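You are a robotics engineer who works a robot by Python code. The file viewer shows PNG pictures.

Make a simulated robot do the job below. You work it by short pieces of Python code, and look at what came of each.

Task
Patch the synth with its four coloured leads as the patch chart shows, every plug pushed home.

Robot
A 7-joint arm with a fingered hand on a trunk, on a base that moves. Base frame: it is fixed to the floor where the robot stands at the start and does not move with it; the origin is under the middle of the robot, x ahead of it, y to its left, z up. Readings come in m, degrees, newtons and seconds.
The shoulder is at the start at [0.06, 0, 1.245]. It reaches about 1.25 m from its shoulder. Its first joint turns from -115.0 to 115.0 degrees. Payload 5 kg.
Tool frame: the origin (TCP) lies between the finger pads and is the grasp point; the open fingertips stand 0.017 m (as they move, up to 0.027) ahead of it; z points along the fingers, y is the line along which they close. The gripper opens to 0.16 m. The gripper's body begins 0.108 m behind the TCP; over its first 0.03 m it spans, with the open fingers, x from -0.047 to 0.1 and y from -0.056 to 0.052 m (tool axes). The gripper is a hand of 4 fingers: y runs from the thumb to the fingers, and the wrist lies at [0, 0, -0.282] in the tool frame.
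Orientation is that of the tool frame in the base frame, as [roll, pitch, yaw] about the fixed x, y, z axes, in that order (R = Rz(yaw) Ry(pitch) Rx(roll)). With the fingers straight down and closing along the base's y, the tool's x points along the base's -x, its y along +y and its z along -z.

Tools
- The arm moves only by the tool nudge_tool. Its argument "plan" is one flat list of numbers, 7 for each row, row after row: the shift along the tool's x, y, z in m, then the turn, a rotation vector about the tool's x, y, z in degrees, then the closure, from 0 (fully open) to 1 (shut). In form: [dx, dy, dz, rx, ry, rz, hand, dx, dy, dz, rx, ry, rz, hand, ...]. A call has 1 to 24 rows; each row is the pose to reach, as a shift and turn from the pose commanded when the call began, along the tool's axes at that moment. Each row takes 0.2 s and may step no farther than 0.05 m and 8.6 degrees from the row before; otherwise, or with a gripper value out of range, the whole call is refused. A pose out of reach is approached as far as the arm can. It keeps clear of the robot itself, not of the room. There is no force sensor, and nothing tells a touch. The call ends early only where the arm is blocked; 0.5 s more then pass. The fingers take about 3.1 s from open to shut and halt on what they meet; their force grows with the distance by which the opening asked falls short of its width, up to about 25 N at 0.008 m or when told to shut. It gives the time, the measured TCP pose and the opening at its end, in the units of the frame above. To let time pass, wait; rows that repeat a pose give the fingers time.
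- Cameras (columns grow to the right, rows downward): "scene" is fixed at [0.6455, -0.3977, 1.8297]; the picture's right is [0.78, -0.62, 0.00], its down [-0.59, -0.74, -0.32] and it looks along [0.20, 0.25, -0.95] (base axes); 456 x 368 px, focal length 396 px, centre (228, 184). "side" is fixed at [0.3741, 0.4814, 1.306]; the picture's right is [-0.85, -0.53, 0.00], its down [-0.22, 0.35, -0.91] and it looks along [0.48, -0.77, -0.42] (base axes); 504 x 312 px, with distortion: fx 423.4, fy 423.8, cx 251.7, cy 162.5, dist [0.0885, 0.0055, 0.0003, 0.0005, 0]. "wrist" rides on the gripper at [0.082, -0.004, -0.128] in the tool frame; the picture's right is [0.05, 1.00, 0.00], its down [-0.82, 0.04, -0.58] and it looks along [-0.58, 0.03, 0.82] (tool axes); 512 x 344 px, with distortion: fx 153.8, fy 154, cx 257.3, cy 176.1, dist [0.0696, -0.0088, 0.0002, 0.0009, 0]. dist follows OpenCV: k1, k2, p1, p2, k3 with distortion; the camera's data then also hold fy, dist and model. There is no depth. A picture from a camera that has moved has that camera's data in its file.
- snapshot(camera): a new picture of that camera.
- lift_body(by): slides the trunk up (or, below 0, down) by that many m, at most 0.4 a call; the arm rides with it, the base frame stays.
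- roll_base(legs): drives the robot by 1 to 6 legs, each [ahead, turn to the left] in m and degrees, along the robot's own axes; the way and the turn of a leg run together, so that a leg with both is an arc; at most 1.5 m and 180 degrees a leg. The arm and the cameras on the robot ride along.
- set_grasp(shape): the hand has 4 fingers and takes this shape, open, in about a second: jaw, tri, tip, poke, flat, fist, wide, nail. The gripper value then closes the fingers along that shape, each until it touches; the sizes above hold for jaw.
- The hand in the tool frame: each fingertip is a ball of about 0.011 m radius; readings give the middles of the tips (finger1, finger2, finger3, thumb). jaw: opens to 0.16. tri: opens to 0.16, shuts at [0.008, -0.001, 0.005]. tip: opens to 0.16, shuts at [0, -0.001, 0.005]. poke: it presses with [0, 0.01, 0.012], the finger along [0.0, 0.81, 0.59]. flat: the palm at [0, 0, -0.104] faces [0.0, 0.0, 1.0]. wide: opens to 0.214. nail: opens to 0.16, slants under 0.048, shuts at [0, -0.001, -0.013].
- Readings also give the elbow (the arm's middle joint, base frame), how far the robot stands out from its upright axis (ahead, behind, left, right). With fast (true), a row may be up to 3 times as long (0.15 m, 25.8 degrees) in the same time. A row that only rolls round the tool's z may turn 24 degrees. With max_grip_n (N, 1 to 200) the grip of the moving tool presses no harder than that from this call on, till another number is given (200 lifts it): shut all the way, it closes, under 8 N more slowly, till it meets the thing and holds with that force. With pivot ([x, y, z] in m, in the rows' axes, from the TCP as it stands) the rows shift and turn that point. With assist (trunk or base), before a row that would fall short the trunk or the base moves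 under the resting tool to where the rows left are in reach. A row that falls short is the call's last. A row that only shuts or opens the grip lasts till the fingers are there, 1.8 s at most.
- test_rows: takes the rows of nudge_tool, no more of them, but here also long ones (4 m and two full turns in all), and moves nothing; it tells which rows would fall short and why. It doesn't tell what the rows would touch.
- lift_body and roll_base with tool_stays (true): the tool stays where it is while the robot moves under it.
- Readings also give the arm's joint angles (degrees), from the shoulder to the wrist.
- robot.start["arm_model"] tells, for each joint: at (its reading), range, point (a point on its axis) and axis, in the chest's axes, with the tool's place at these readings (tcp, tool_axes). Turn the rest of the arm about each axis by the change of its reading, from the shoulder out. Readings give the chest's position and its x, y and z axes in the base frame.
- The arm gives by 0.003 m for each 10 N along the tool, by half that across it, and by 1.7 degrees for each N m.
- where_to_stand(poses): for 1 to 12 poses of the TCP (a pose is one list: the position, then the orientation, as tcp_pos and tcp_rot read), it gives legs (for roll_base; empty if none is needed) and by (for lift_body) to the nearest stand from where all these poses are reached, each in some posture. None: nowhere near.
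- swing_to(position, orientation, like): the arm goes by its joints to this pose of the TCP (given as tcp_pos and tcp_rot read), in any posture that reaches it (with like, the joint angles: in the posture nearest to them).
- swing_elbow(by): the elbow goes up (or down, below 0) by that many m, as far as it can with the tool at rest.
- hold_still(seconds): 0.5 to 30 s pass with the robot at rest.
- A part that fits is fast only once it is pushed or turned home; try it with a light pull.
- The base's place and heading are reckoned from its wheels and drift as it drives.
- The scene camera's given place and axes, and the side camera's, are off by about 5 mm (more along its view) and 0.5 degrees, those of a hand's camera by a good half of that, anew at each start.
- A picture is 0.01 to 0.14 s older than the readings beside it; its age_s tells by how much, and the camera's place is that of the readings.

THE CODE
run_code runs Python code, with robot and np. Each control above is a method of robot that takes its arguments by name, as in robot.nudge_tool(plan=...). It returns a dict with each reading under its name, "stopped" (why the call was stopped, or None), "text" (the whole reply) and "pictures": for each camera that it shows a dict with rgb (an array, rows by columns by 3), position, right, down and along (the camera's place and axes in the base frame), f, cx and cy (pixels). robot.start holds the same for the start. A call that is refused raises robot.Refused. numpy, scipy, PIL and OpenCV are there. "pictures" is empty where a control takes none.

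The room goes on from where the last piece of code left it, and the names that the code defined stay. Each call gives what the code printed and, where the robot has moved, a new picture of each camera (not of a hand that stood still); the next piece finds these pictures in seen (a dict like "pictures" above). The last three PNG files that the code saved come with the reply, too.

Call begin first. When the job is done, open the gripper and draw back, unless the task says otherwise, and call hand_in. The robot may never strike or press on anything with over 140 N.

Request:
begin()

```text
The code runs in /workdir/runs/start0.
t: 0.0
tcp_pos: [0.5233, -0.4125, 1.0635]
tcp_rot: [179.9, 0.0, -180.0]
gripper_width: 0.16
shape: jaw
fingertips: [[0.03, 0.0897, 0.0072], [-0.0003, 0.0899, 0.0068], [-0.0296, 0.0894, 0.0066], [0.0005, -0.0914, 0.0037]]
joint angles: [60.4, 31.0, 23.7, 109.1, -17.6, 43.4, -116.8]
elbow: [0.2185, -0.247, 1.6518]
trunk travel left (down, up): [-0.6, 0.39]
robot x, y, heading: [0.0017, 0.0026, -0.1]
stands out: [0.59, 0.31, 0.35, 0.521]
chest position: [0.0001, -0.0002, 1.2456]
chest axes: [[1.0, 0.0, -0.0001], [0.0, 1.0, 0.0001], [0.0001, -0.0001, 1.0]]
at 0 s; pictures: scene, wrist, side
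```

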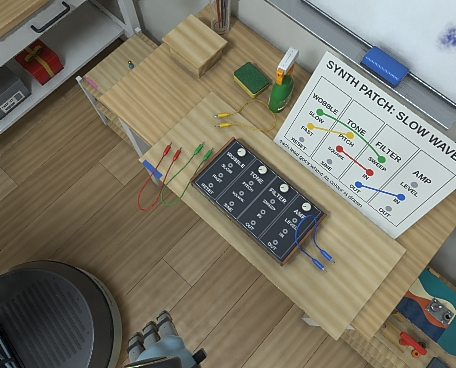

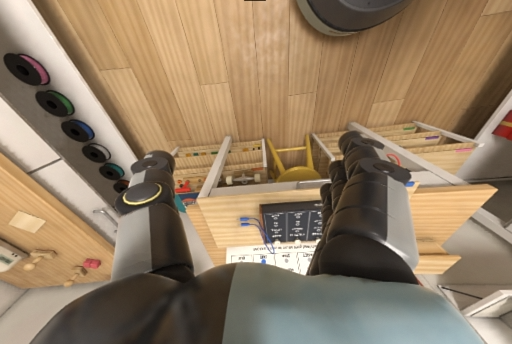

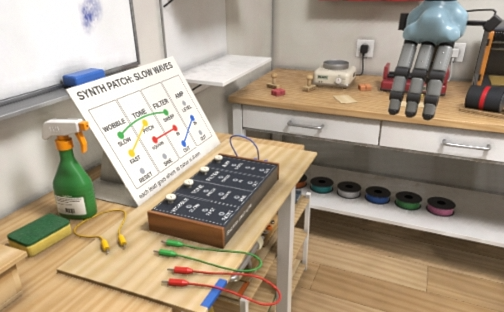

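```python
from PIL import Image
import cv2, json
def save(name, a, box=None, s=3):
    im = Image.fromarray(np.asarray(a).astype(np.uint8))
    if box: im = im.crop(box)
    im = im.resize((int(im.width*s), int(im.height*s)), Image.BICUBIC)
    im.save(name)
P = robot.start['pictures']
print({k:(v if k!='pictures' else None) for k,v in robot.start.items()})
for k in P: print(k, {a:(b if a!='rgb' else b.shape) for a,b in P[k].items()})
save('a.png', P['scene']['rgb'], (270,40,456,250), 5)
save('b.png', P['scene']['rgb'], (120,90,350,290), 5)
save('c.png', P['side']['rgb'], (0,40,330,312), 4)
```

```text
{'stopped': None, 'text': 't: 0.0\ntcp_pos: [0.5233, -0.4125, 1.0635]\ntcp_rot: [179.9, 0.0, -180.0]\ngripper_width: 0.16\nshape: jaw\nfingertips: [[0.03, 0.0897, 0.0072], [-0.0003, 0.0899, 0.0068], [-0.0296, 0.0894, 0.0066], [0.0005, -0.0914, 0.0037]]\njoint angles: [60.4, 31.0, 23.7, 109.1, -17.6, 43.4, -116.8]\nelbow: [0.2185, -0.247, 1.6518]\ntrunk travel left (down, up): [-0.6, 0.39]\nrobot x, y, heading: [0.0017, 0.0026, -0.1]\nstands out: [0.59, 0.31, 0.35, 0.521]\nchest position: [0.0001, -0.0002, 1.2456]\nchest axes: [[1.0, 0.0, -0.0001], [0.0, 1.0, 0.0001], [0.0001, -0.0001, 1.0]]', 't': 0.0, 'tcp_pos': [0.5233, -0.4125, 1.0635], 'tcp_rot': [179.9, 0.0, -180.0], 'gripper_width': 0.16, 'shape': 'jaw', 'fingertips': [[0.03, 0.0897, 0.0072], [-0.0003, 0.0899, 0.0068], [-0.0296, 0.0894, 0.0066], [0.0005, -0.0914, 0.0037]], 'joint angles': [60.4, 31.0, 23.7, 109.1, -17.6, 43.4, -116.8], 'elbow': [0.2185, -0.247, 1.6518], 'trunk travel left (down, up)': [-0.6, 0.39], 'robot x, y, heading': [0.0017, 0.0026, -0.1], 'stands out': [0.59, 0.31, 0.35, 0.521], 'chest position': [0.0001, -0.0002, 1.2456], 'chest axes': [[1.0, 0.0, -0.0001], [0.0, 1.0, 0.0001], [0.0001, -0.0001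, 1.0]], 'pictures': None, 'arm_model': {'at': [60.43, 31.05, 23.72, 109.08, -17.57, 43.43, -116.84], 'range': [[-112.0, 112.0], [-18.0, 155.0], [-147.0, 147.0], [2.0, 147.0], [-164.0, 164.0], [-115.0, 115.0], [-172.0, 172.0]], 'point': [[0.0599, 0.0001, -0.0999], [0.0599, 0.0002, 0.0001], [0.098, -0.067, 0.1284], [0.2188, -0.2446, 0.4074], [0.3301, -0.3155, 0.3287], [0.5223, -0.4128, 0.1011], [0.5223, -0.4128, 0.0311]], 'axis': [[0.0001, -0.0001, -1.0], [0.8697, 0.4935, 0.0], [0.2545, -0.4484, 0.8568], [0.6261, 0.7517, 0.2074], [0.6134, -0.3105, -0.7261], [0.4516, 0.8922, -0.0001], [0.0, -0.0001, -1.0]], 'slides': [False, False, False, False, False, False, False], 'tcp': [0.5223, -0.4129, -0.1806], 'tool_axes': [[-1.0, 0.0, 0.0], [0.0, 1.0, -0.0001], [0.0, -0.0001, -1.0]]}}
scene {'position': array([ 0.6455, -0.3977,  1.8297]), 'right': array([ 0.7849, -0.6196,  0.    ]), 'down': array([-0.5869, -0.7435, -0.3206]), 'along': array([ 0.1986,  0.2516, -0.9472]), 'f': 395.6, 'cx': 228.0, 'cy': 184.0, 'age_s': 0.027, 'rgb': (368, 456, 3)}
wrist {'position': array([ 0.4404, -0.4171,  1.1914]), 'right': array([-0.0504,  0.9988, -0.0012]), 'down': array([0.8148, 0.0419, 0.5781]), 'along': array([ 0.5774,  0.0283, -0.8159]), 'f': 153.8, 'cx': 257.3, 'cy': 176.1, 'fy': 154.0, 'dist': array([ 0.0696, -0.0088,  0.0002,  0.0009,  0.    ]), 'model': 'radial', 'age_s': 0.04, 'rgb': (344, 512, 3)}
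side {'position': array([0.3741, 0.4814, 1.306 ]), 'right': array([-0.8507, -0.5257,  0.    ]), 'down': array([-0.2185,  0.3537, -0.9095]), 'along': array([ 0.4781, -0.7737, -0.4157]), 'f': 423.4, 'cx': 251.7, 'cy': 162.5, 'fy': 423.8, 'dist': array([0.0885, 0.0055, 0.0003, 0.0005, 0.    ]), 'model': 'radial', 'age_s': 0.049, 'rgb': (312, 504, 3)}
at 0 s; pictures: a.png, b.png, c.png
```

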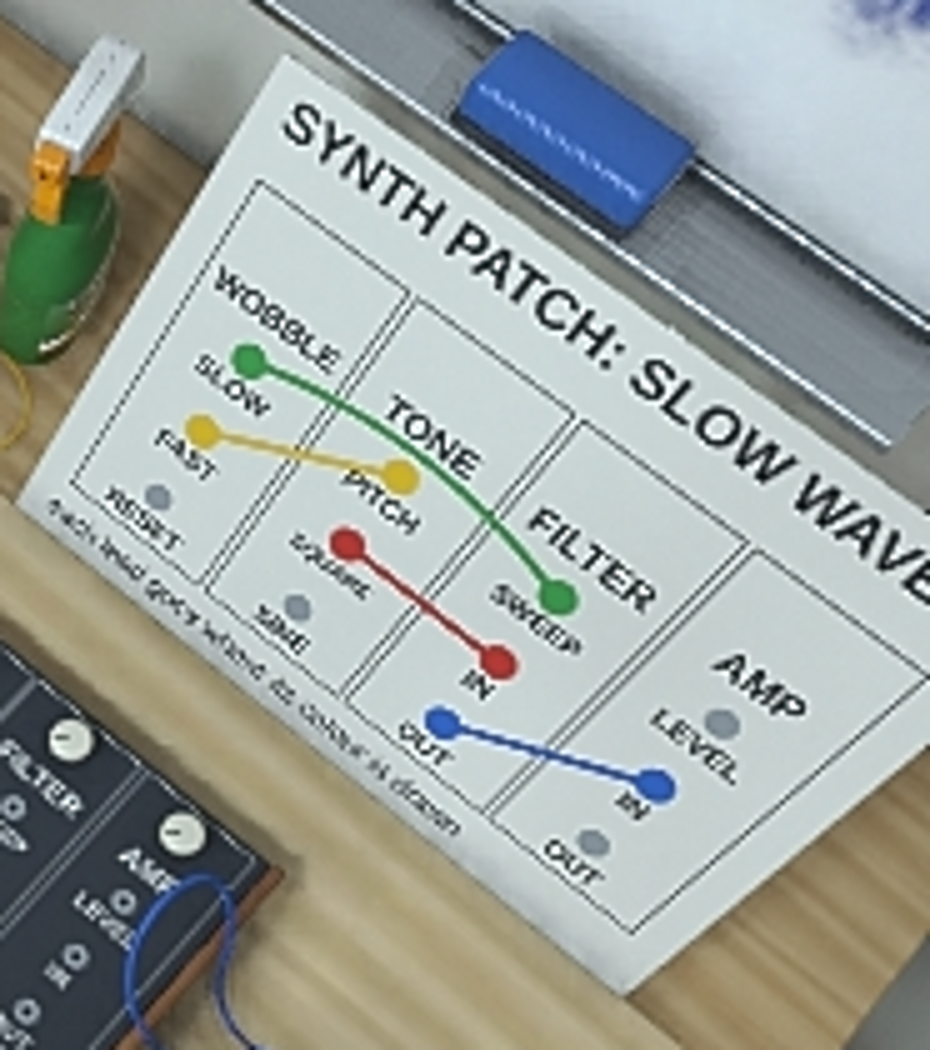

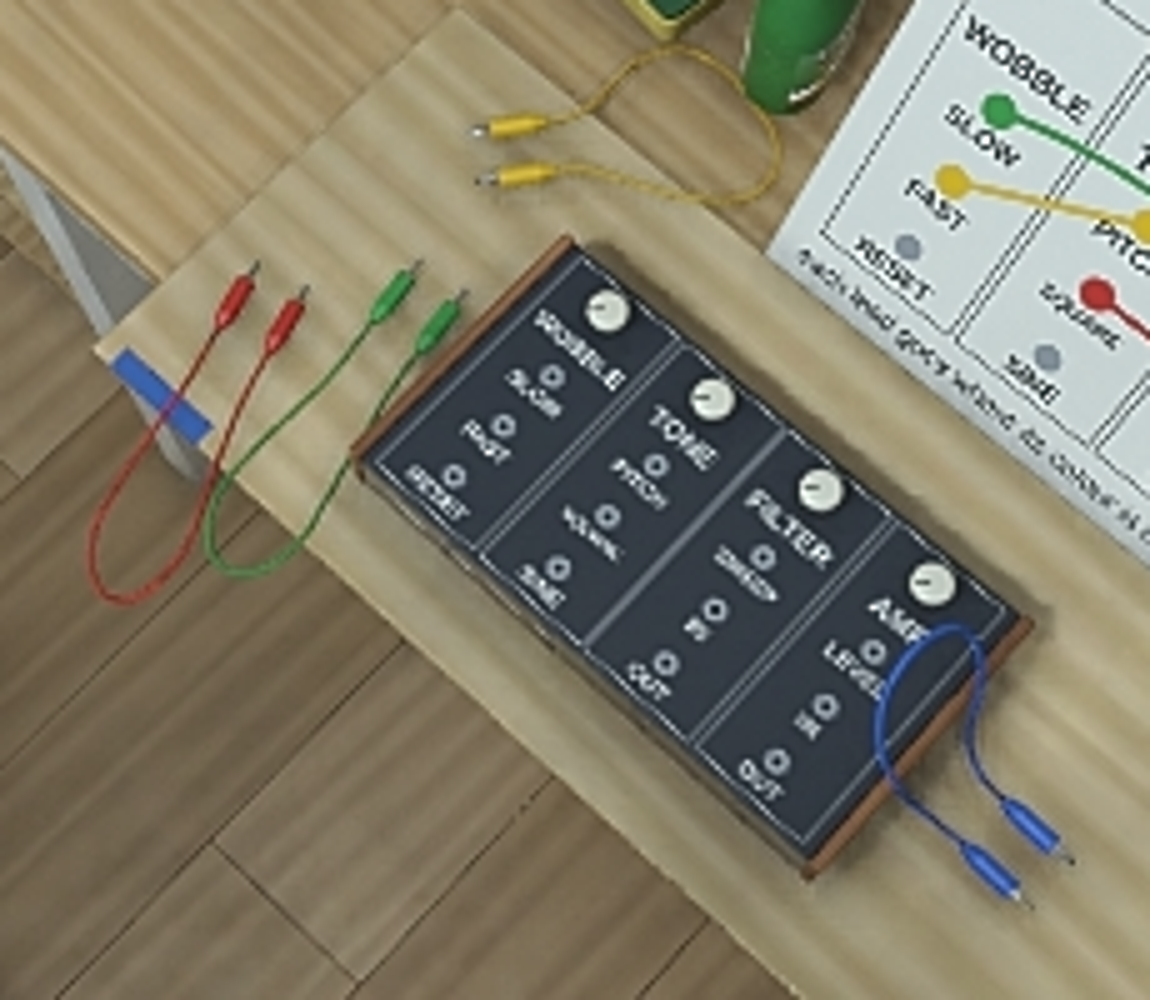

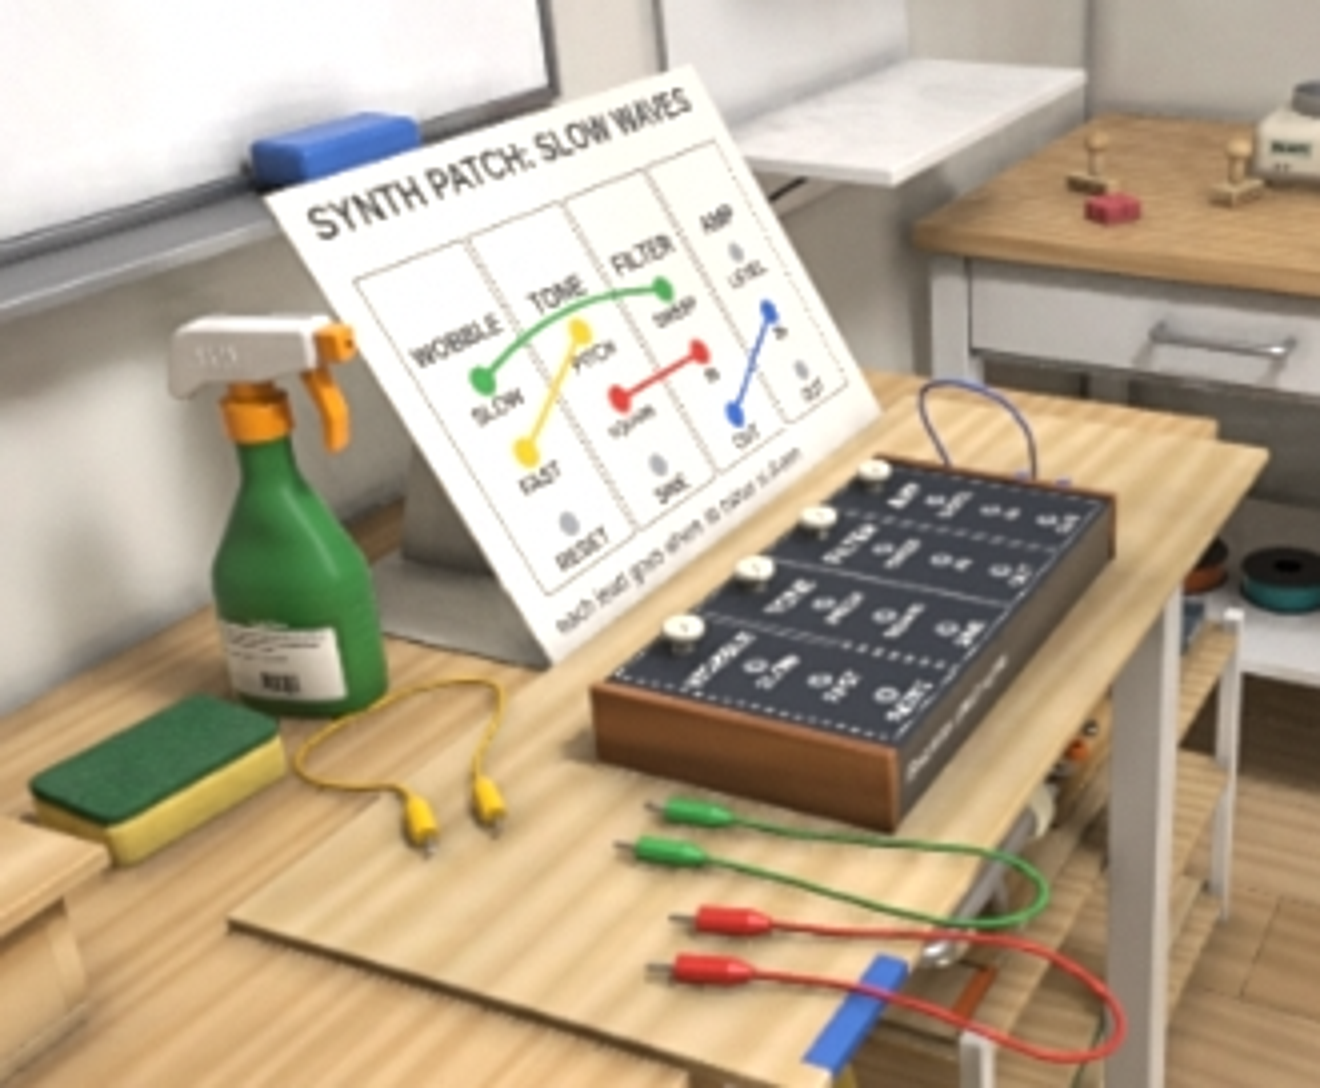

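```python
from scipy.spatial.transform import Rotation as Rot
from scipy.optimize import least_squares
np.set_printoptions(precision=4, suppress=True, linewidth=150)
def camK(c):
    return np.array([[c['f'],0,c['cx']],[0,c.get('fy',c['f']),c['cy']],[0,0,1.]]), np.array(c.get('dist',np.zeros(5)),float)
def camR(c):
    R=np.array([c['right'],c['down'],c['along']],float)
    u,s,vt=np.linalg.svd(R); return u@vt
def ray(c,uv):
    K,d=camK(c)
    p=cv2.undistortPointsIter(np.array([[uv]],float),K,d,None,None,(3,100,1e-9))[0,0]
    v=camR(c).T@np.array([p[0],p[1],1.]); return np.array(c['position'],float), v/np.linalg.norm(v)
def proj(c,X):
    K,d=camK(c); X=np.atleast_2d(X).astype(float)
    Y=(X-c['position'])@camR(c).T
    uv,_=cv2.projectPoints(Y,np.zeros(3),np.zeros(3),K,d); return uv[:,0,:].squeeze()
def tri(obs):
    A=np.zeros((3,3));b=np.zeros(3)
    for c,uv in obs:
        o,v=ray(c,uv); M=np.eye(3)-np.outer(v,v); A+=M;b+=M@o
    X=np.linalg.solve(A,b)
    return X,[np.round(proj(c,X)-uv,1) for c,uv in obs]
def onz(c,uv,z):
    o,v=ray(c,uv); return o+v*(z-o[2])/v[2]
S0,D0=P['scene'],P['side']
sb=lambda x,y:(120+x/5-0.5,90+y/5-0.5)
sc=lambda x,y:(x/4-0.5,40+y/4-0.5)
pts={'j00':((552,375),(756,665)),'j01':((504,425),(820,680)),'j02':((454,475),(886,694)),
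'j10':((655,465),(824,603)),'j11':((607,516),(885,615)),'j12':((558,568),(947,627)),
'j20':((763,557),(883,549)),'j21':((714,609),(942,560)),'j22':((665,663),(1001,570)),
'j30':((873,652),(935,501)),'j31':((825,705),(990,511)),'j32':((776,761),(1047,520)),
'r1':((236,300),(712,968)),'r2':((286,325),(730,920)),'g1':((393,296),(670,852)),'g2':((438,325),(697,812)),
'y1':((515,126),(420,818)),'y2':((525,175),(489,800)),'boardc':((458,8),(230,918)),'k0':((606,310),(683,627)),'syn_c1':((570,238),(592,688)),'syn_c2':((352,450),(893,750)),'syn_c3':((1030,622),(880,455)),'syn_c4':((810,875),(1115,494))}
T0={}
for k,(a,b) in pts.items():
    X,e=tri([(S0,sb(*a)),(D0,sc(*b))]); T0[k]=X; print(k,X,e)
```

```text
j00 [ 0.8871 -0.0999  0.858 ] [array([ 0. , -0.1]), array([0.2, 0.1])]
j01 [ 0.8502 -0.1061  0.8573] [array([ 0.1, -0.2]), array([0.2, 0.1])]
j02 [ 0.8129 -0.1119  0.8579] [array([ 0.1, -0.2]), array([0.3, 0.1])]
j10 [ 0.8982 -0.1723  0.858 ] [array([ 0.1, -0.2]), array([0.2, 0.1])]
j11 [ 0.8611 -0.1785  0.8581] [array([ 0.1, -0.2]), array([0.2, 0.1])]
j12 [ 0.8242 -0.1846  0.8585] [array([ 0.1, -0.3]), array([0.3, 0.1])]
j20 [ 0.9101 -0.2449  0.8575] [array([ 0.1, -0.2]), array([0.2, 0.1])]
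j21 [ 0.8723 -0.2507  0.8579] [array([ 0., -0.]), array([0., 0.])]
j22 [ 0.8352 -0.2569  0.8586] [array([ 0.1, -0.1]), array([0.2, 0. ])]
j30 [ 0.9214 -0.3171  0.8576] [array([ 0.1, -0.2]), array([0.2, 0.1])]
j31 [ 0.8844 -0.3228  0.8576] [array([ 0.1, -0.1]), array([0.1, 0. ])]
j32 [ 0.8469 -0.3291  0.8583] [array([ 0.1, -0.2]), array([0.2, 0. ])]
r1 [0.7862 0.0558 0.8187] [array([-0. ,  0.1]), array([-0.2, -0. ])]
r2 [0.7999 0.027  0.8181] [array([ 0.1, -0.2]), array([0.2, 0.1])]
g1 [0.8565 0.0039 0.8184] [array([ 0., -0.]), array([0., 0.])]
g2 [ 0.8656 -0.0257  0.8195] [array([ 0. , -0.1]), array([0.2, 0.1])]
y1 [0.9758 0.0458 0.8192] [array([ 0.1, -0.3]), array([0.5, 0.2])]
y2 [0.9608 0.0177 0.8182] [array([ 0. , -0.1]), array([0.2, 0.1])]
boardc [0.9999 0.1318 0.8102] [array([ 0. , -0.1]), array([0.1, 0. ])]
k0 [ 0.929  -0.0928  0.8716] [array([ 0.1, -0.2]), array([0.2, 0.1])]
syn_c1 [ 0.9455 -0.0422  0.8554] [array([ 0.1, -0.3]), array([0.5, 0.2])]
syn_c2 [ 0.7788 -0.0692  0.8603] [array([ 0., -0.]), array([0., 0.])]
syn_c3 [ 0.9924 -0.3552  0.8593] [array([-0.1,  0.2]), array([-0.2, -0.1])]
syn_c4 [ 0.8253 -0.3809  0.8603] [array([ 0.5, -0.9]), array([1. , 0.2])]
at 0 s; pictures: none, as the robot has not moved
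```

```python
def Rof(rpy): return Rot.from_euler('xyz',rpy,degrees=True).as_matrix()
def rpyof(R): return Rot.from_matrix(R).as_euler('xyz',degrees=True)
def show(r,keys=('t','stopped','tcp_pos','tcp_rot','gripper_width','fingertips','joint angles')):
    print({k:r.get(k) for k in keys})
r=robot.set_grasp(shape='tip'); print(r['text'])
r=robot.snapshot(camera='side'); print(r['text'])
save('a.png', r['pictures']['side']['rgb'], (350,0,504,150), 5)
r=robot.nudge_tool(plan=[0,0,0,0,0,0,0.9]*3); print(r['text']); print(r['pictures'].keys())
```

```text
t: 0.9
tcp_pos: [0.5233, -0.4125, 1.0635]
tcp_rot: [179.9, 0.0, -180.0]
gripper_width: 0.16
shape: tip
fingertips: [[0.0297, 0.123, -0.0137], [-0.0003, 0.0899, 0.0068], [-0.0303, 0.1227, -0.0139], [0.0, -0.0933, 0.0042]]
joint angles: [60.4, 31.0, 23.7, 109.1, -17.6, 43.4, -116.9]
elbow: [0.2185, -0.247, 1.6518]
trunk travel left (down, up): [-0.6, 0.39]
robot x, y, heading: [0.0017, 0.0026, -0.1]
stands out: [0.59, 0.31, 0.35, 0.522]
chest position: [0.0001, -0.0002, 1.2456]
chest axes: [[1.0, 0.0, -0.0001], [0.0, 1.0, 0.0001], [0.0001, -0.0001, 1.0]]
taken
t: 4.7
tcp_pos: [0.5233, -0.4125, 1.0635]
tcp_rot: [179.9, 0.0, -180.0]
gripper_width: 0.0159
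shape: tip
fingertips: [[0.0297, 0.1224, -0.0119], [-0.0003, 0.0184, 0.0053], [-0.0295, 0.1219, -0.0111], [-0.0001, -0.0199, 0.0044]]
joint angles: [60.4, 31.0, 23.7, 109.1, -17.6, 43.4, -116.8]
elbow: [0.2185, -0.247, 1.6518]
joints allow a turn about the tool's z of: [360.0, -90.0]
trunk travel left (down, up): [-0.6, 0.39]
robot x, y, heading: [0.0017, 0.0026, -0.1]
stands out: [0.59, 0.31, 0.35, 0.49]
chest position: [0.0001, -0.0002, 1.2456]
chest axes: [[1.0, 0.0, -0.0001], [0.0, 1.0, 0.0001], [0.0001, -0.0001, 1.0]]
dict_keys([])
at 5 s; pictures: scene, wrist, side, a.png
```

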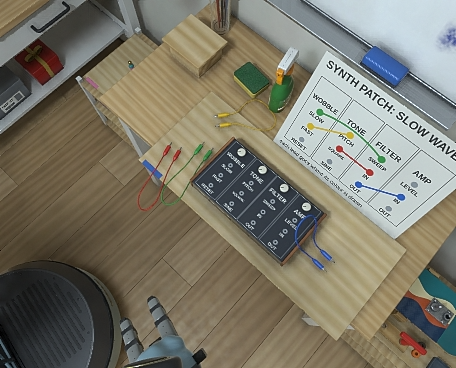

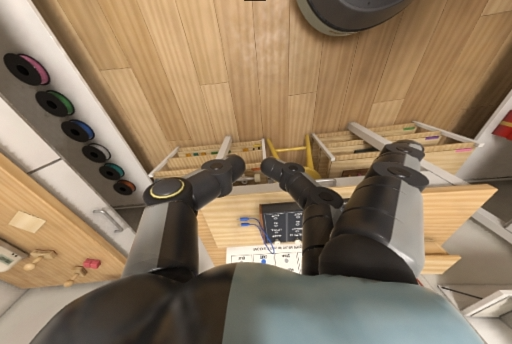

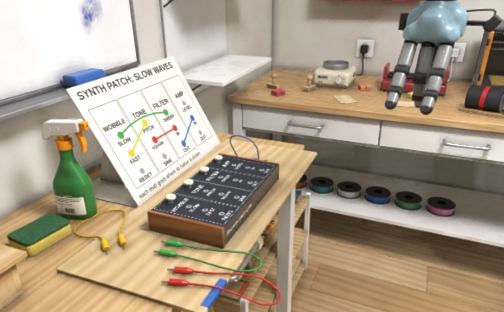

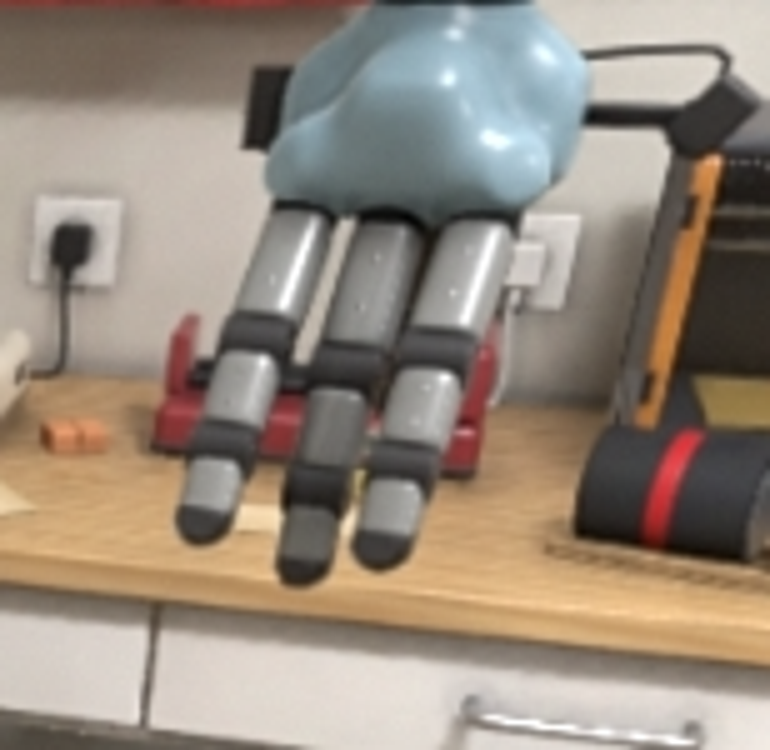

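```python
class St: pass
st=St(); st.p=np.array(r['tcp_pos']); st.R=Rof([180,0,180]); st.h=0.9; st.r=r
def meas(r=None):
    r=r or st.r
    return np.array(r['tcp_pos'],float), Rof(r['tcp_rot'])
def sync():
    st.p,st.R=meas()
def run_poses(poses,hands=None,verbose=False,**kw):
    """poses: list of (p,R) in base frame, one per row"""
    if hands is None: hands=[st.h]*len(poses)
    i=0
    while i<len(poses):
        ch=poses[i:i+24]; hs=hands[i:i+24]; plan=[]
        for (p,R),h in zip(ch,hs):
            plan+=list(st.R.T@(p-st.p))+list(Rot.from_matrix(st.R.T@R).as_rotvec(degrees=True))+[h]
        r=robot.nudge_tool(plan=[float(x) for x in plan],**kw); st.r=r
        st.p,st.R,st.h=ch[-1][0].copy(),ch[-1][1].copy(),hs[-1]
        mp,mR=meas(r); e=np.linalg.norm(mp-st.p); ea=np.degrees(Rot.from_matrix(mR.T@st.R).magnitude())
        if r['stopped'] or e>0.01 or ea>3:
            print('!! stopped',r['stopped'],'err',round(e,4),round(ea,2)); print(r['text']); sync(); return False
        i+=24
    if verbose: show(st.r)
    return True
def interp(p0,R0,p1,R1,v=0.03,w=6.0):
    rv=Rot.from_matrix(R0.T@R1).as_rotvec()
    n=int(max(1,np.ceil(np.linalg.norm(p1-p0)/v),np.ceil(np.degrees(np.linalg.norm(rv))/w)))
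    return [(p0+(p1-p0)*k/n, R0@Rot.from_rotvec(rv*k/n).as_matrix()) for k in range(1,n+1)]
def move(p=None,R=None,v=0.03,w=6.0,**kw):
    p=st.p if p is None else np.array(p,float); R=st.R if R is None else R
    return run_poses(interp(st.p,st.R,p,R,v,w),**kw)
def grip(h,n=2,**kw):
    return run_poses([(st.p,st.R)]*n,[h]*n,**kw)
def shape(s):
    st.r=robot.set_grasp(shape=s); st.h=0.0
def snap(cam):
    r=robot.snapshot(camera=cam); return r['pictures'][cam]
def Rz(a): return Rot.from_euler('z',a,degrees=True).as_matrix()
def Ry(a): return Rot.from_euler('y',a,degrees=True).as_matrix()
def Rx(a): return Rot.from_euler('x',a,degrees=True).as_matrix()
Rdown=Rof([180,0,180])
shape('nail'); show(st.r)
for h in (0.7,0.8,0.86,0.92,1.0):
    grip(h,3); print(h, st.r['gripper_width'], st.r['fingertips'])
shape('tri'); show(st.r)
for h in (0.7,0.8,0.92,1.0):
    grip(h,3); print(h, st.r['gripper_width'], st.r['fingertips'])
shape('tip')
for h in (0.7,0.8,0.86,0.92,1.0):
    grip(h,3); print(h, st.r['gripper_width'], st.r['fingertips'])
```

```text
{'t': 5.5, 'stopped': None, 'tcp_pos': [0.5233, -0.4125, 1.0635], 'tcp_rot': [179.9, 0.0, -180.0], 'gripper_width': 0.1599, 'fingertips': [[0.0295, 0.1193, -0.0107], [0.0006, 0.0882, 0.0062], [-0.03, 0.1204, -0.0114], [0.0005, -0.088, 0.0074]], 'joint angles': [60.4, 31.0, 23.7, 109.1, -17.6, 43.4, -116.8]}
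0.7 0.0486 [[0.0297, 0.1242, -0.0137], [-0.0004, 0.0344, -0.0115], [-0.0294, 0.1239, -0.0144], [0.0005, -0.0367, -0.0148]]
0.8 0.0313 [[0.0297, 0.1242, -0.0137], [0.0007, 0.026, -0.0122], [-0.0294, 0.1239, -0.0144], [-0.0001, -0.0285, -0.0142]]
0.86 0.0224 [[0.0303, 0.1215, -0.0134], [0.0006, 0.0212, -0.0119], [-0.0309, 0.1219, -0.0135], [-0.0002, -0.0235, -0.0144]]
0.92 0.0124 [[0.0294, 0.1246, -0.0152], [-0.0005, 0.0169, -0.0124], [-0.0302, 0.1249, -0.0152], [0.0004, -0.019, -0.0136]]
1.0 0.0 [[0.0302, 0.1133, -0.0056], [-0.0005, 0.006, -0.0123], [-0.0294, 0.1131, -0.0058], [0.0, -0.0104, -0.0151]]
{'t': 15.3, 'stopped': None, 'tcp_pos': [0.5233, -0.4125, 1.0635], 'tcp_rot': [179.9, 0.0, -180.0], 'gripper_width': 0.1589, 'fingertips': [[0.0295, 0.0914, 0.0064], [0.0006, 0.0841, 0.0083], [-0.0301, 0.1253, -0.0148], [0.0005, -0.0888, 0.0061]], 'joint angles': [60.4, 31.0, 23.7, 109.1, -17.6, 43.4, -116.8]}
0.7 0.0477 [[0.0302, 0.0344, 0.0061], [0.0007, 0.0349, 0.006], [-0.0303, 0.1204, -0.0122], [0.0008, -0.0371, 0.0044]]
0.8 0.0339 [[0.0299, 0.0266, 0.006], [0.0001, 0.0271, 0.0067], [-0.0298, 0.1239, -0.0138], [0.0, -0.0295, 0.0041]]
0.92 0.0132 [[0.0305, 0.0174, 0.0057], [-0.0002, 0.0167, 0.0056], [-0.0298, 0.1239, -0.0138], [0.0006, -0.0183, 0.0042]]
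1.0 0.0001 [[0.0298, -0.0097, -0.0019], [0.0, 0.009, 0.0075], [-0.0299, 0.111, -0.0045], [-0.0002, -0.0065, 0.0022]]
0.7 0.0477 [[0.0298, 0.1237, -0.0148], [0.0005, 0.0342, 0.0061], [-0.0301, 0.1249, -0.0146], [-0.0002, -0.0372, 0.0035]]
0.8 0.0305 [[0.0298, 0.1237, -0.0148], [0.0002, 0.0267, 0.0061], [-0.0301, 0.1249, -0.0146], [-0.0002, -0.0273, 0.0039]]
0.86 0.0214 [[0.03, 0.1246, -0.0154], [-0.0007, 0.0227, 0.0052], [-0.0302, 0.1236, -0.0151], [0.0006, -0.0238, 0.0039]]
0.92 0.0119 [[0.03, 0.1246, -0.0154], [-0.0004, 0.0175, 0.0067], [-0.0305, 0.1242, -0.0143], [0.0, -0.0192, 0.0038]]
1.0 0.0 [[0.0293, 0.1067, -0.0022], [-0.0004, 0.0075, 0.0046], [-0.0299, 0.1074, -0.0016], [0.0001, -0.0096, 0.003]]
at 33 s; pictures: scene, wrist, side
```

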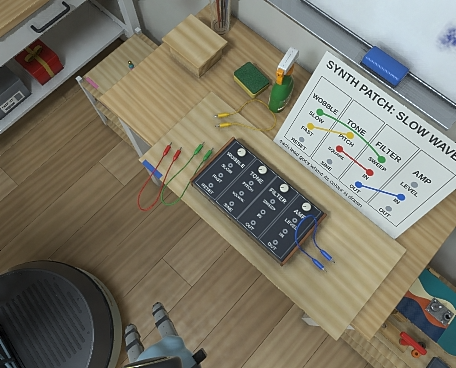

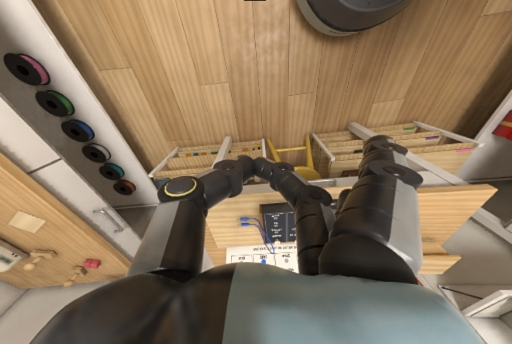

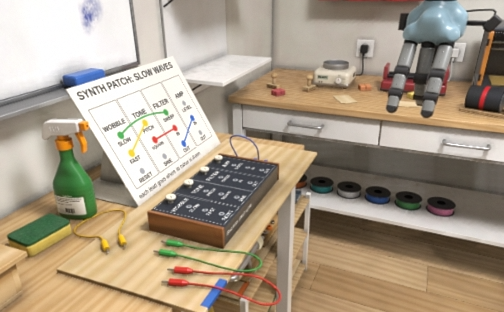

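```python
grip(0.92,2)
move([0.56,-0.2,1.12],Rdown)
move([0.58,0.12,1.06],Rz(-58)@Rdown); show(st.r)
c=snap('side'); save('a.png',c['rgb'],None,2.5)
c=snap('wrist'); save('b.png',c['rgb'],None,2.5)
```

```text
{'t': 39.0, 'stopped': None, 'tcp_pos': [0.5793, 0.1195, 1.0584], 'tcp_rot': [-179.9, 0.0, 122.0], 'gripper_width': 0.013, 'fingertips': [[0.0298, 0.1232, -0.0141], [0.0, 0.0169, 0.0065], [-0.0297, 0.1249, -0.0157], [-0.0004, -0.0189, 0.0035]], 'joint angles': [2.0, 23.2, 17.6, 122.3, -11.9, 36.1, -8.1]}
at 39 s; pictures: scene, wrist, side, a.png, b.png
```

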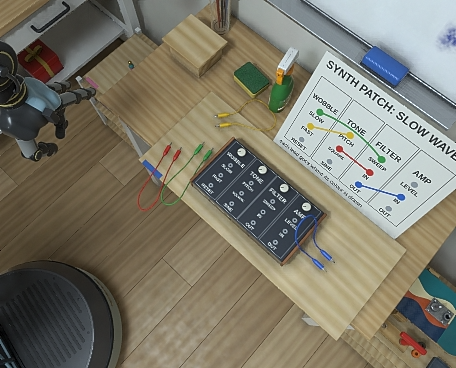

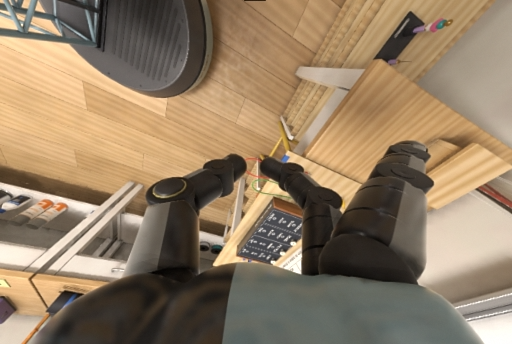

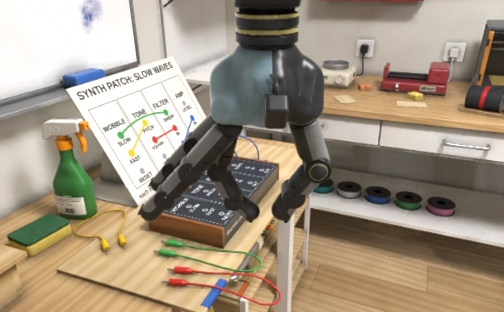

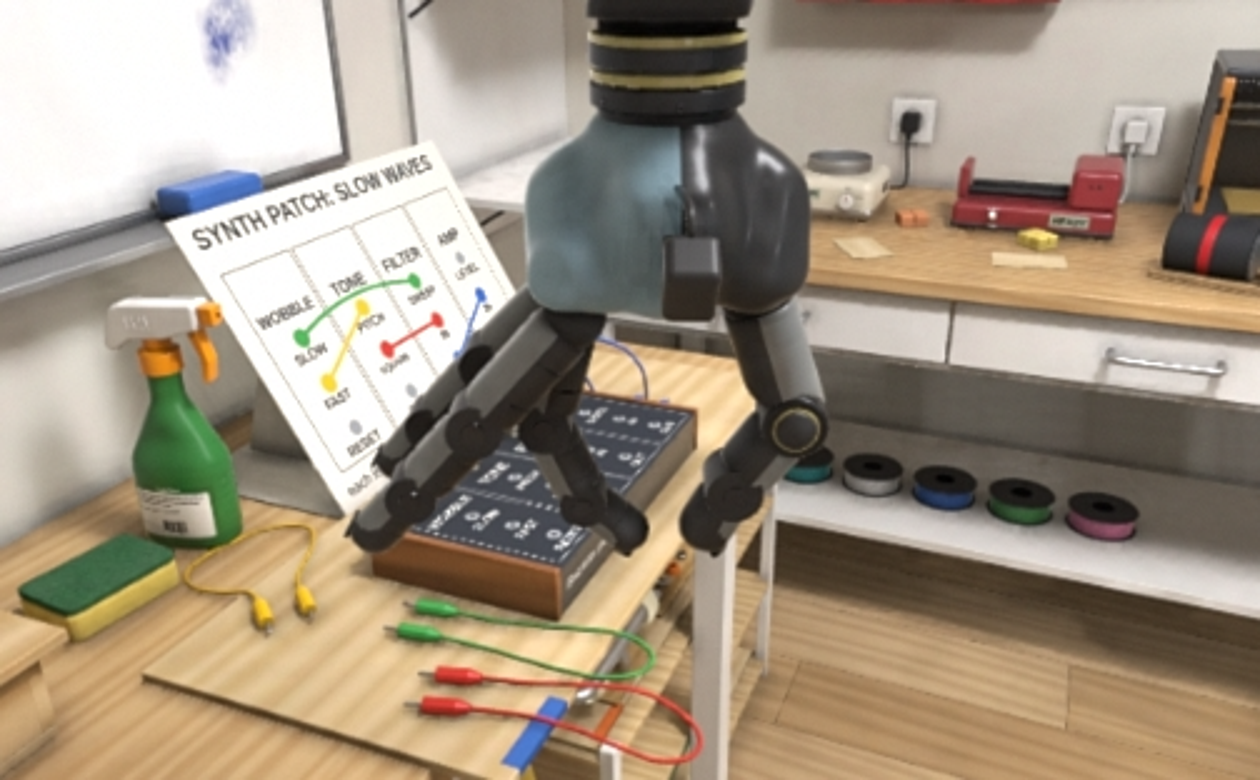

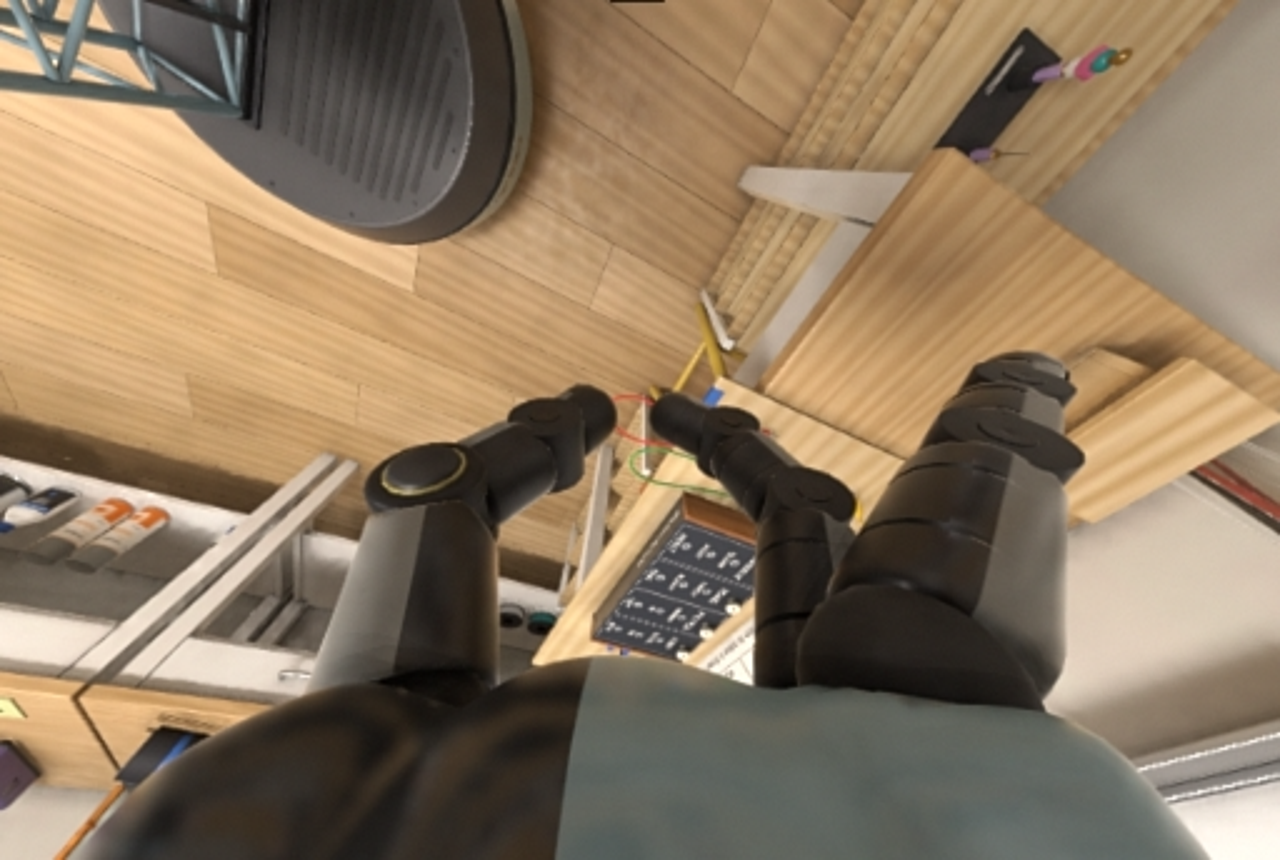

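```python
sa=lambda x,y:(270+x/5-0.5,40+y/5-0.5)
for k,(a,b) in {'chartTL':(sa(285,53),sc(265,197)),'chartBL':(sb(767,252),sc(553,665)),'chartBR':(sa(625,995),sc(882,412)),'nozzle':(sa(50,160),sc(342,340)),'bottletop':(sa(120,50),sc(178,325)),'tape':(sb(125,348),sc(828,1072)),'eraser':(sa(457,105),sc(275,150))}.items():
    print(k,*tri([(S0,a),(D0,b)]))
zb=0.812
for k,uv in {'bNL':sb(93,350),'bNR':(340,338),'bFR':(407,251),'bFL':sb(458,8),'b1':sb(990,870),'b2':sb(1033,828),'b1tip':sb(1030,905),'b2tip':sb(1075,862),'y1tip':sb(470,132),'y2tip':sb(478,182),'r1tip':sb(259,262),'r2tip':sb(308,286),'g1tip':sb(423,260),'g2tip':sb(469,289)}.items(): print(k,onz(S0,uv,zb if k[1].isupper() else 0.8185))
print(robot.start['arm_model'])
```

```text
chartTL [ 1.1865 -0.0789  1.0655] [array([ 0.1, -0.5]), array([0.5, 0.3])]
chartBL [ 1.0409 -0.1019  0.8101] [array([ 0. , -0.1]), array([0.2, 0.1])]
chartBR [ 1.1049 -0.5123  0.8128] [array([-0. ,  0.1]), array([-0.1, -0. ])]
nozzle [ 1.0882 -0.0358  1.0177] [array([-0.1,  0.4]), array([-0.5, -0.3])]
bottletop [ 1.1616 -0.0044  1.0177] [array([ 0.3, -2. ]), array([2.4, 1.3])]
tape [0.718  0.0719 0.8099] [array([-0.8,  1.6]), array([-2.9, -0.8])]
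eraser [ 1.2409 -0.1394  1.0652] [array([ 1.1, -5.7]), array([5.4, 3.2])]
bNL [0.7076 0.0835 0.812 ]
bNR [ 0.8281 -0.6001  0.812 ]
bFR [ 1.1072 -0.5549  0.812 ]
bFL [0.9991 0.1307 0.812 ]
b1 [ 0.9036 -0.4356  0.8185]
b2 [ 0.9351 -0.4336  0.8185]
b1tip [ 0.9077 -0.461   0.8185]
b2tip [ 0.9401 -0.4593  0.8185]
y1tip [0.9526 0.0584 0.8185]
y2tip [0.9367 0.0303 0.8185]
r1tip [0.81   0.0669 0.8185]
r2tip [0.8229 0.0381 0.8185]
g1tip [0.8829 0.011  0.8185]
g2tip [ 0.8923 -0.019   0.8185]
{'at': [60.43, 31.05, 23.72, 109.08, -17.57, 43.43, -116.84], 'range': [[-112.0, 112.0], [-18.0, 155.0], [-147.0, 147.0], [2.0, 147.0], [-164.0, 164.0], [-115.0, 115.0], [-172.0, 172.0]], 'point': [[0.0599, 0.0001, -0.0999], [0.0599, 0.0002, 0.0001], [0.098, -0.067, 0.1284], [0.2188, -0.2446, 0.4074], [0.3301, -0.3155, 0.3287], [0.5223, -0.4128, 0.1011], [0.5223, -0.4128, 0.0311]], 'axis': [[0.0001, -0.0001, -1.0], [0.8697, 0.4935, 0.0], [0.2545, -0.4484, 0.8568], [0.6261, 0.7517, 0.2074], [0.6134, -0.3105, -0.7261], [0.4516, 0.8922, -0.0001], [0.0, -0.0001, -1.0]], 'slides': [False, False, False, False, False, False, False], 'tcp': [0.5223, -0.4129, -0.1806], 'tool_axes': [[-1.0, 0.0, 0.0], [0.0, 1.0, -0.0001], [0.0, -0.0001, -1.0]]}
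at 39 s; pictures: none, as the robot has not moved
```

```python
views=[]
def wv(tag=''):
    c=snap('wrist'); c=dict(c); c['tcp']=meas(); c['cmd']=(st.p.copy(),st.R.copy()); c['tag']=tag; c['q']=st.r.get('joint angles'); views.append(c); return c
grip(0.3,2)
move([0.80,0.03,0.98],Rz(10)@Rdown); 
move([0.86,0.02,0.89]); show(st.r)
c=wv('plugs'); save('a.png',c['rgb'],(130,20,400,270),4)
move([0.86,0.02,0.95]); move([0.88,-0.20,0.93]); show(st.r)
c=wv('panel'); save('b.png',c['rgb'],(100,20,420,270),4)
```

```text
{'t': 45.6, 'stopped': None, 'tcp_pos': [0.8585, 0.0187, 0.8902], 'tcp_rot': [179.9, 0.1, -170.0], 'gripper_width': 0.1105, 'fingertips': [[0.0298, 0.1232, -0.0141], [-0.0005, 0.0658, 0.0074], [-0.0297, 0.1249, -0.0157], [-0.0003, -0.0677, 0.0047]], 'joint angles': [15.1, 61.7, 27.7, 77.6, -32.9, 48.7, -78.0]}
{'t': 48.7, 'stopped': None, 'tcp_pos': [0.8788, -0.201, 0.9316], 'tcp_rot': [179.8, 0.2, -170.0], 'gripper_width': 0.1105, 'fingertips': [[0.0298, 0.1232, -0.0141], [-0.0005, 0.0658, 0.0074], [-0.0297, 0.1249, -0.0157], [-0.0003, -0.0677, 0.0047]], 'joint angles': [29.2, 63.0, 29.3, 68.4, -31.3, 56.2, -96.3]}
at 49 s; pictures: scene, wrist, side, a.png, b.png
```

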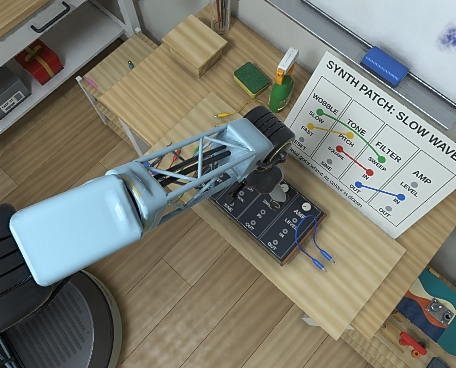

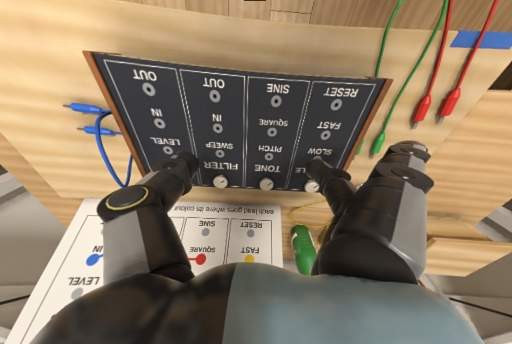

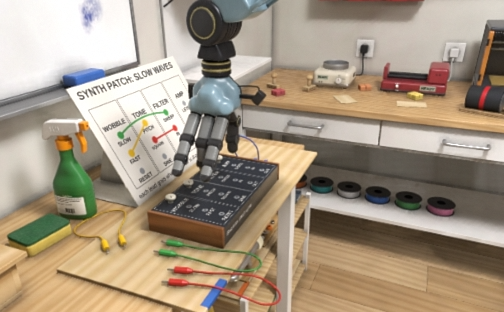

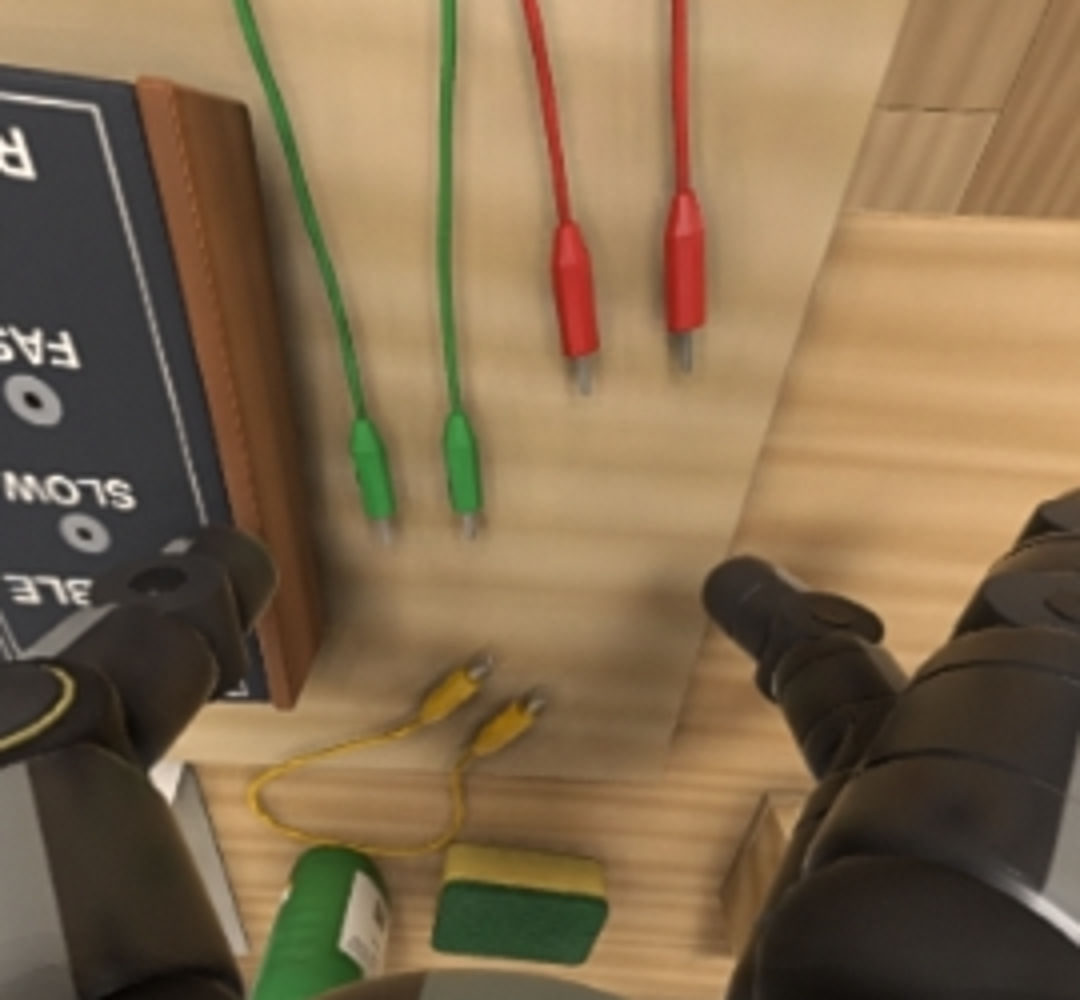

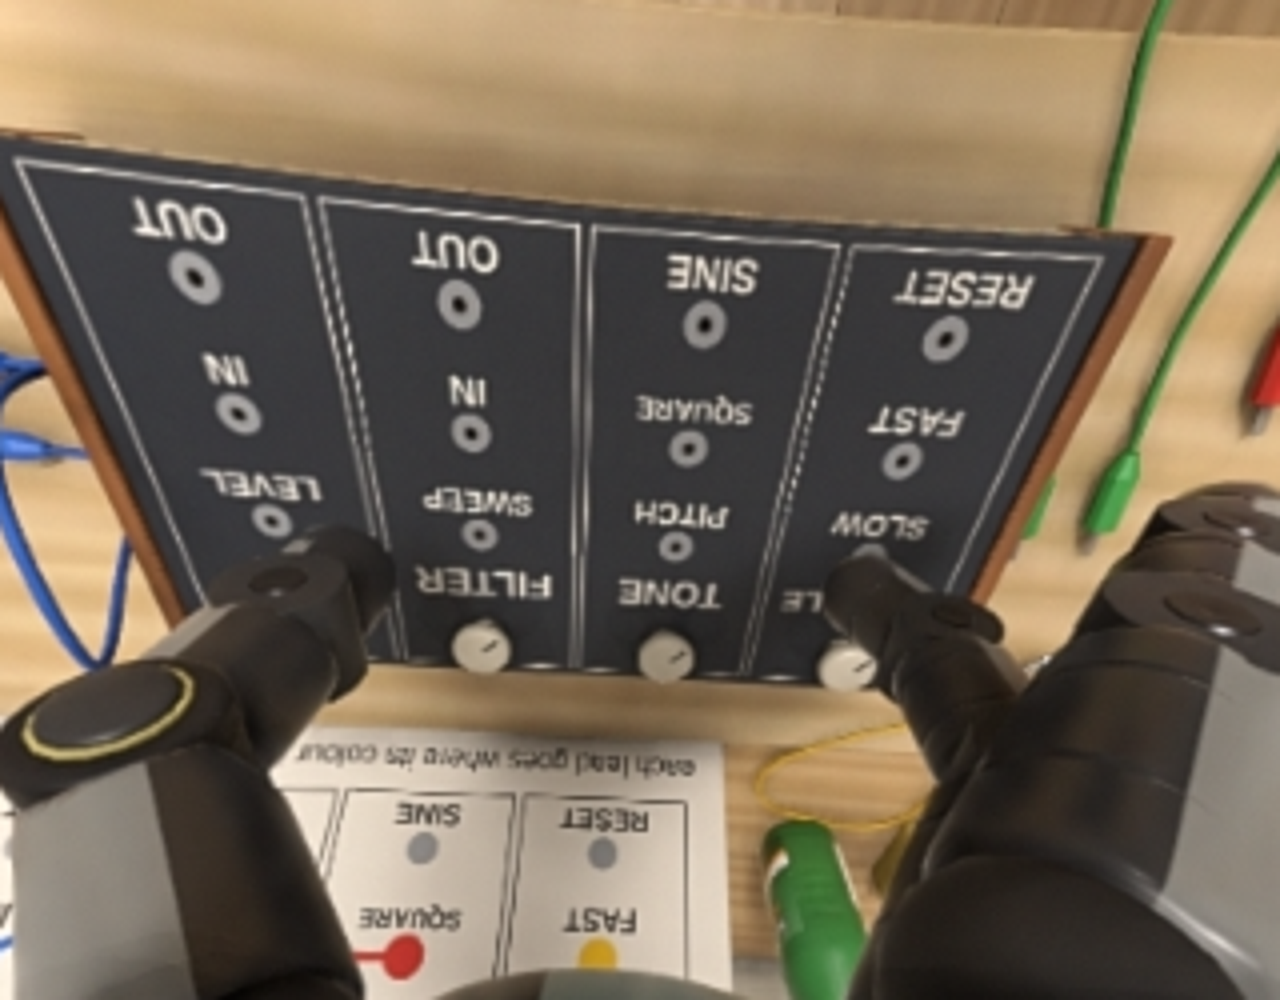

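```python
print(tri([(S0,sb(950,627)),(D0,sc(935,385))]))
def Rins(yaw,tilt):  # fingers lean forward (away along yaw) by tilt, camera below
    return Rz(yaw)@Ry(-tilt)@Rdown
print(Rins(0,45))
grip(0.1,2)
plan_v=[((0.92,-0.20,0.93),10,0),((0.90,-0.14,0.91),10,0),((0.92,-0.20,0.94),40,0),((0.90,-0.20,0.96),70,0),((0.92,-0.22,0.95),-25,0),((0.88,-0.2,0.95),-50,10),
((0.92,-0.2,0.95),10,20),((0.95,-0.2,0.96),10,35),((0.92,-0.14,0.94),10,35),((0.93,-0.22,0.96),-15,35),((0.93,-0.17,0.96),35,35),((0.90,-0.2,0.96),10,45),((0.86,-0.2,0.95),10,-15),((0.88,-0.2,1.02),10,0)]
for p,yw,tl in plan_v:
    if not move(p,Rins(yw,tl)): break
    st.r=robot.hold_still(seconds=0.5)
    c=wv('cal'); mp,mR=meas(); print(p,yw,tl,(mp-st.p)*1000,Rot.from_matrix(st.R.T@mR).as_rotvec(degrees=True),st.r['joint angles'])
def sheet(name,ims,nc=4,s=1):
    h,w=ims[0].shape[:2]; nr=(len(ims)+nc-1)//nc; A=np.zeros((nr*h,nc*w,3),np.uint8)
    for i,im in enumerate(ims): A[i//nc*h:(i//nc+1)*h,i%nc*w:(i%nc+1)*w]=im
    save(name,A,None,s)
sheet('a.png',[v['rgb'] for v in views],4,0.9)
```

```text
(array([ 0.936 , -0.3372,  0.9267]), [array([-0.3,  0.6]), array([-0.6, -0.2])])
[[-0.7071 -0.      0.7071]
 [ 0.      1.      0.    ]
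 [-0.7071  0.     -0.7071]]
(0.92, -0.2, 0.93) 10 0 [-2.6 -0.4  0.4] [-0.1    -0.2    -0.0002] [26.5, 67.2, 29.3, 58.7, -30.9, 60.8, -98.1]
(0.9, -0.14, 0.91) 10 0 [-2.9 -3.3 -0.6] [-0.1    -0.2    -0.0002] [24.7, 65.1, 29.3, 66.6, -32.2, 55.8, -92.0]
(0.92, -0.2, 0.94) 40 0 [-1.  -1.4  1.1] [ 0.3001 -0.0997  0.1003] [28.7, 68.1, 35.2, 57.9, -36.7, 63.4, -125.6]
(0.9, -0.2, 0.96) 70 0 [ 0.1 -0.4  0.5] [ 0.1001 -0.0999  0.1001] [32.9, 66.7, 41.4, 63.2, -42.5, 64.1, -151.8]
(0.92, -0.22, 0.95) -25 0 [0.  0.4 0.9] [-0.3     0.1     0.0003] [25.1, 65.9, 24.0, 56.4, -24.5, 62.1, -67.8]
(0.88, -0.2, 0.95) -50 10 [-0.9 -0.6  1.2] [-0.2173  0.1002 -0.0983] [19.6, 55.0, 13.0, 77.2, -24.6, 43.0, -35.6]
(0.92, -0.2, 0.95) 10 20 [-0.6 -2.4  0.8] [-0.1    -0.1    -0.0001] [36.8, 59.9, 35.6, 79.2, -37.9, 33.2, -92.2]
(0.95, -0.2, 0.96) 10 35 [ 0.1 -0.2  0.4] [ 0.1574 -0.0999  0.082 ] [39.2, 59.1, 34.8, 85.0, -40.5, 13.8, -90.3]
(0.92, -0.14, 0.94) 10 35 [-0.5 -0.5  0.1] [ 0.2  0.  -0. ] [31.1, 54.6, 25.5, 93.0, -39.9, 5.1, -82.5]
(0.93, -0.22, 0.96) -15 35 [-0.2  0.   1.4] [ 0.0854  0.0997 -0.1641] [15.6, 50.9, 2.2, 90.6, -27.0, 4.2, -63.5]
(0.93, -0.17, 0.96) 35 35 [-0.8 -0.7  0.7] [ 0.1    -0.3     0.0003] [51.8, 71.0, 57.4, 81.6, -43.8, 30.3, -121.5]
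(0.9, -0.2, 0.96) 10 45 [-1.2 -1.1  0.2] [ 0.0708 -0.1     0.0706] [40.8, 54.2, 28.7, 99.1, -36.9, -7.7, -92.6]
(0.86, -0.2, 0.95) 10 -15 [-1.4 -0.5  0.2] [-0.1259 -0.0001  0.0966] [24.2, 67.6, 27.9, 55.3, -31.3, 77.8, -97.9]
(0.88, -0.2, 1.02) 10 0 [-1.2 -0.2  0.9] [-0.0005  0.3     0.2   ] [30.0, 57.4, 31.5, 67.7, -29.7, 62.7, -97.0]
at 82 s; pictures: scene, wrist, side, a.png
```

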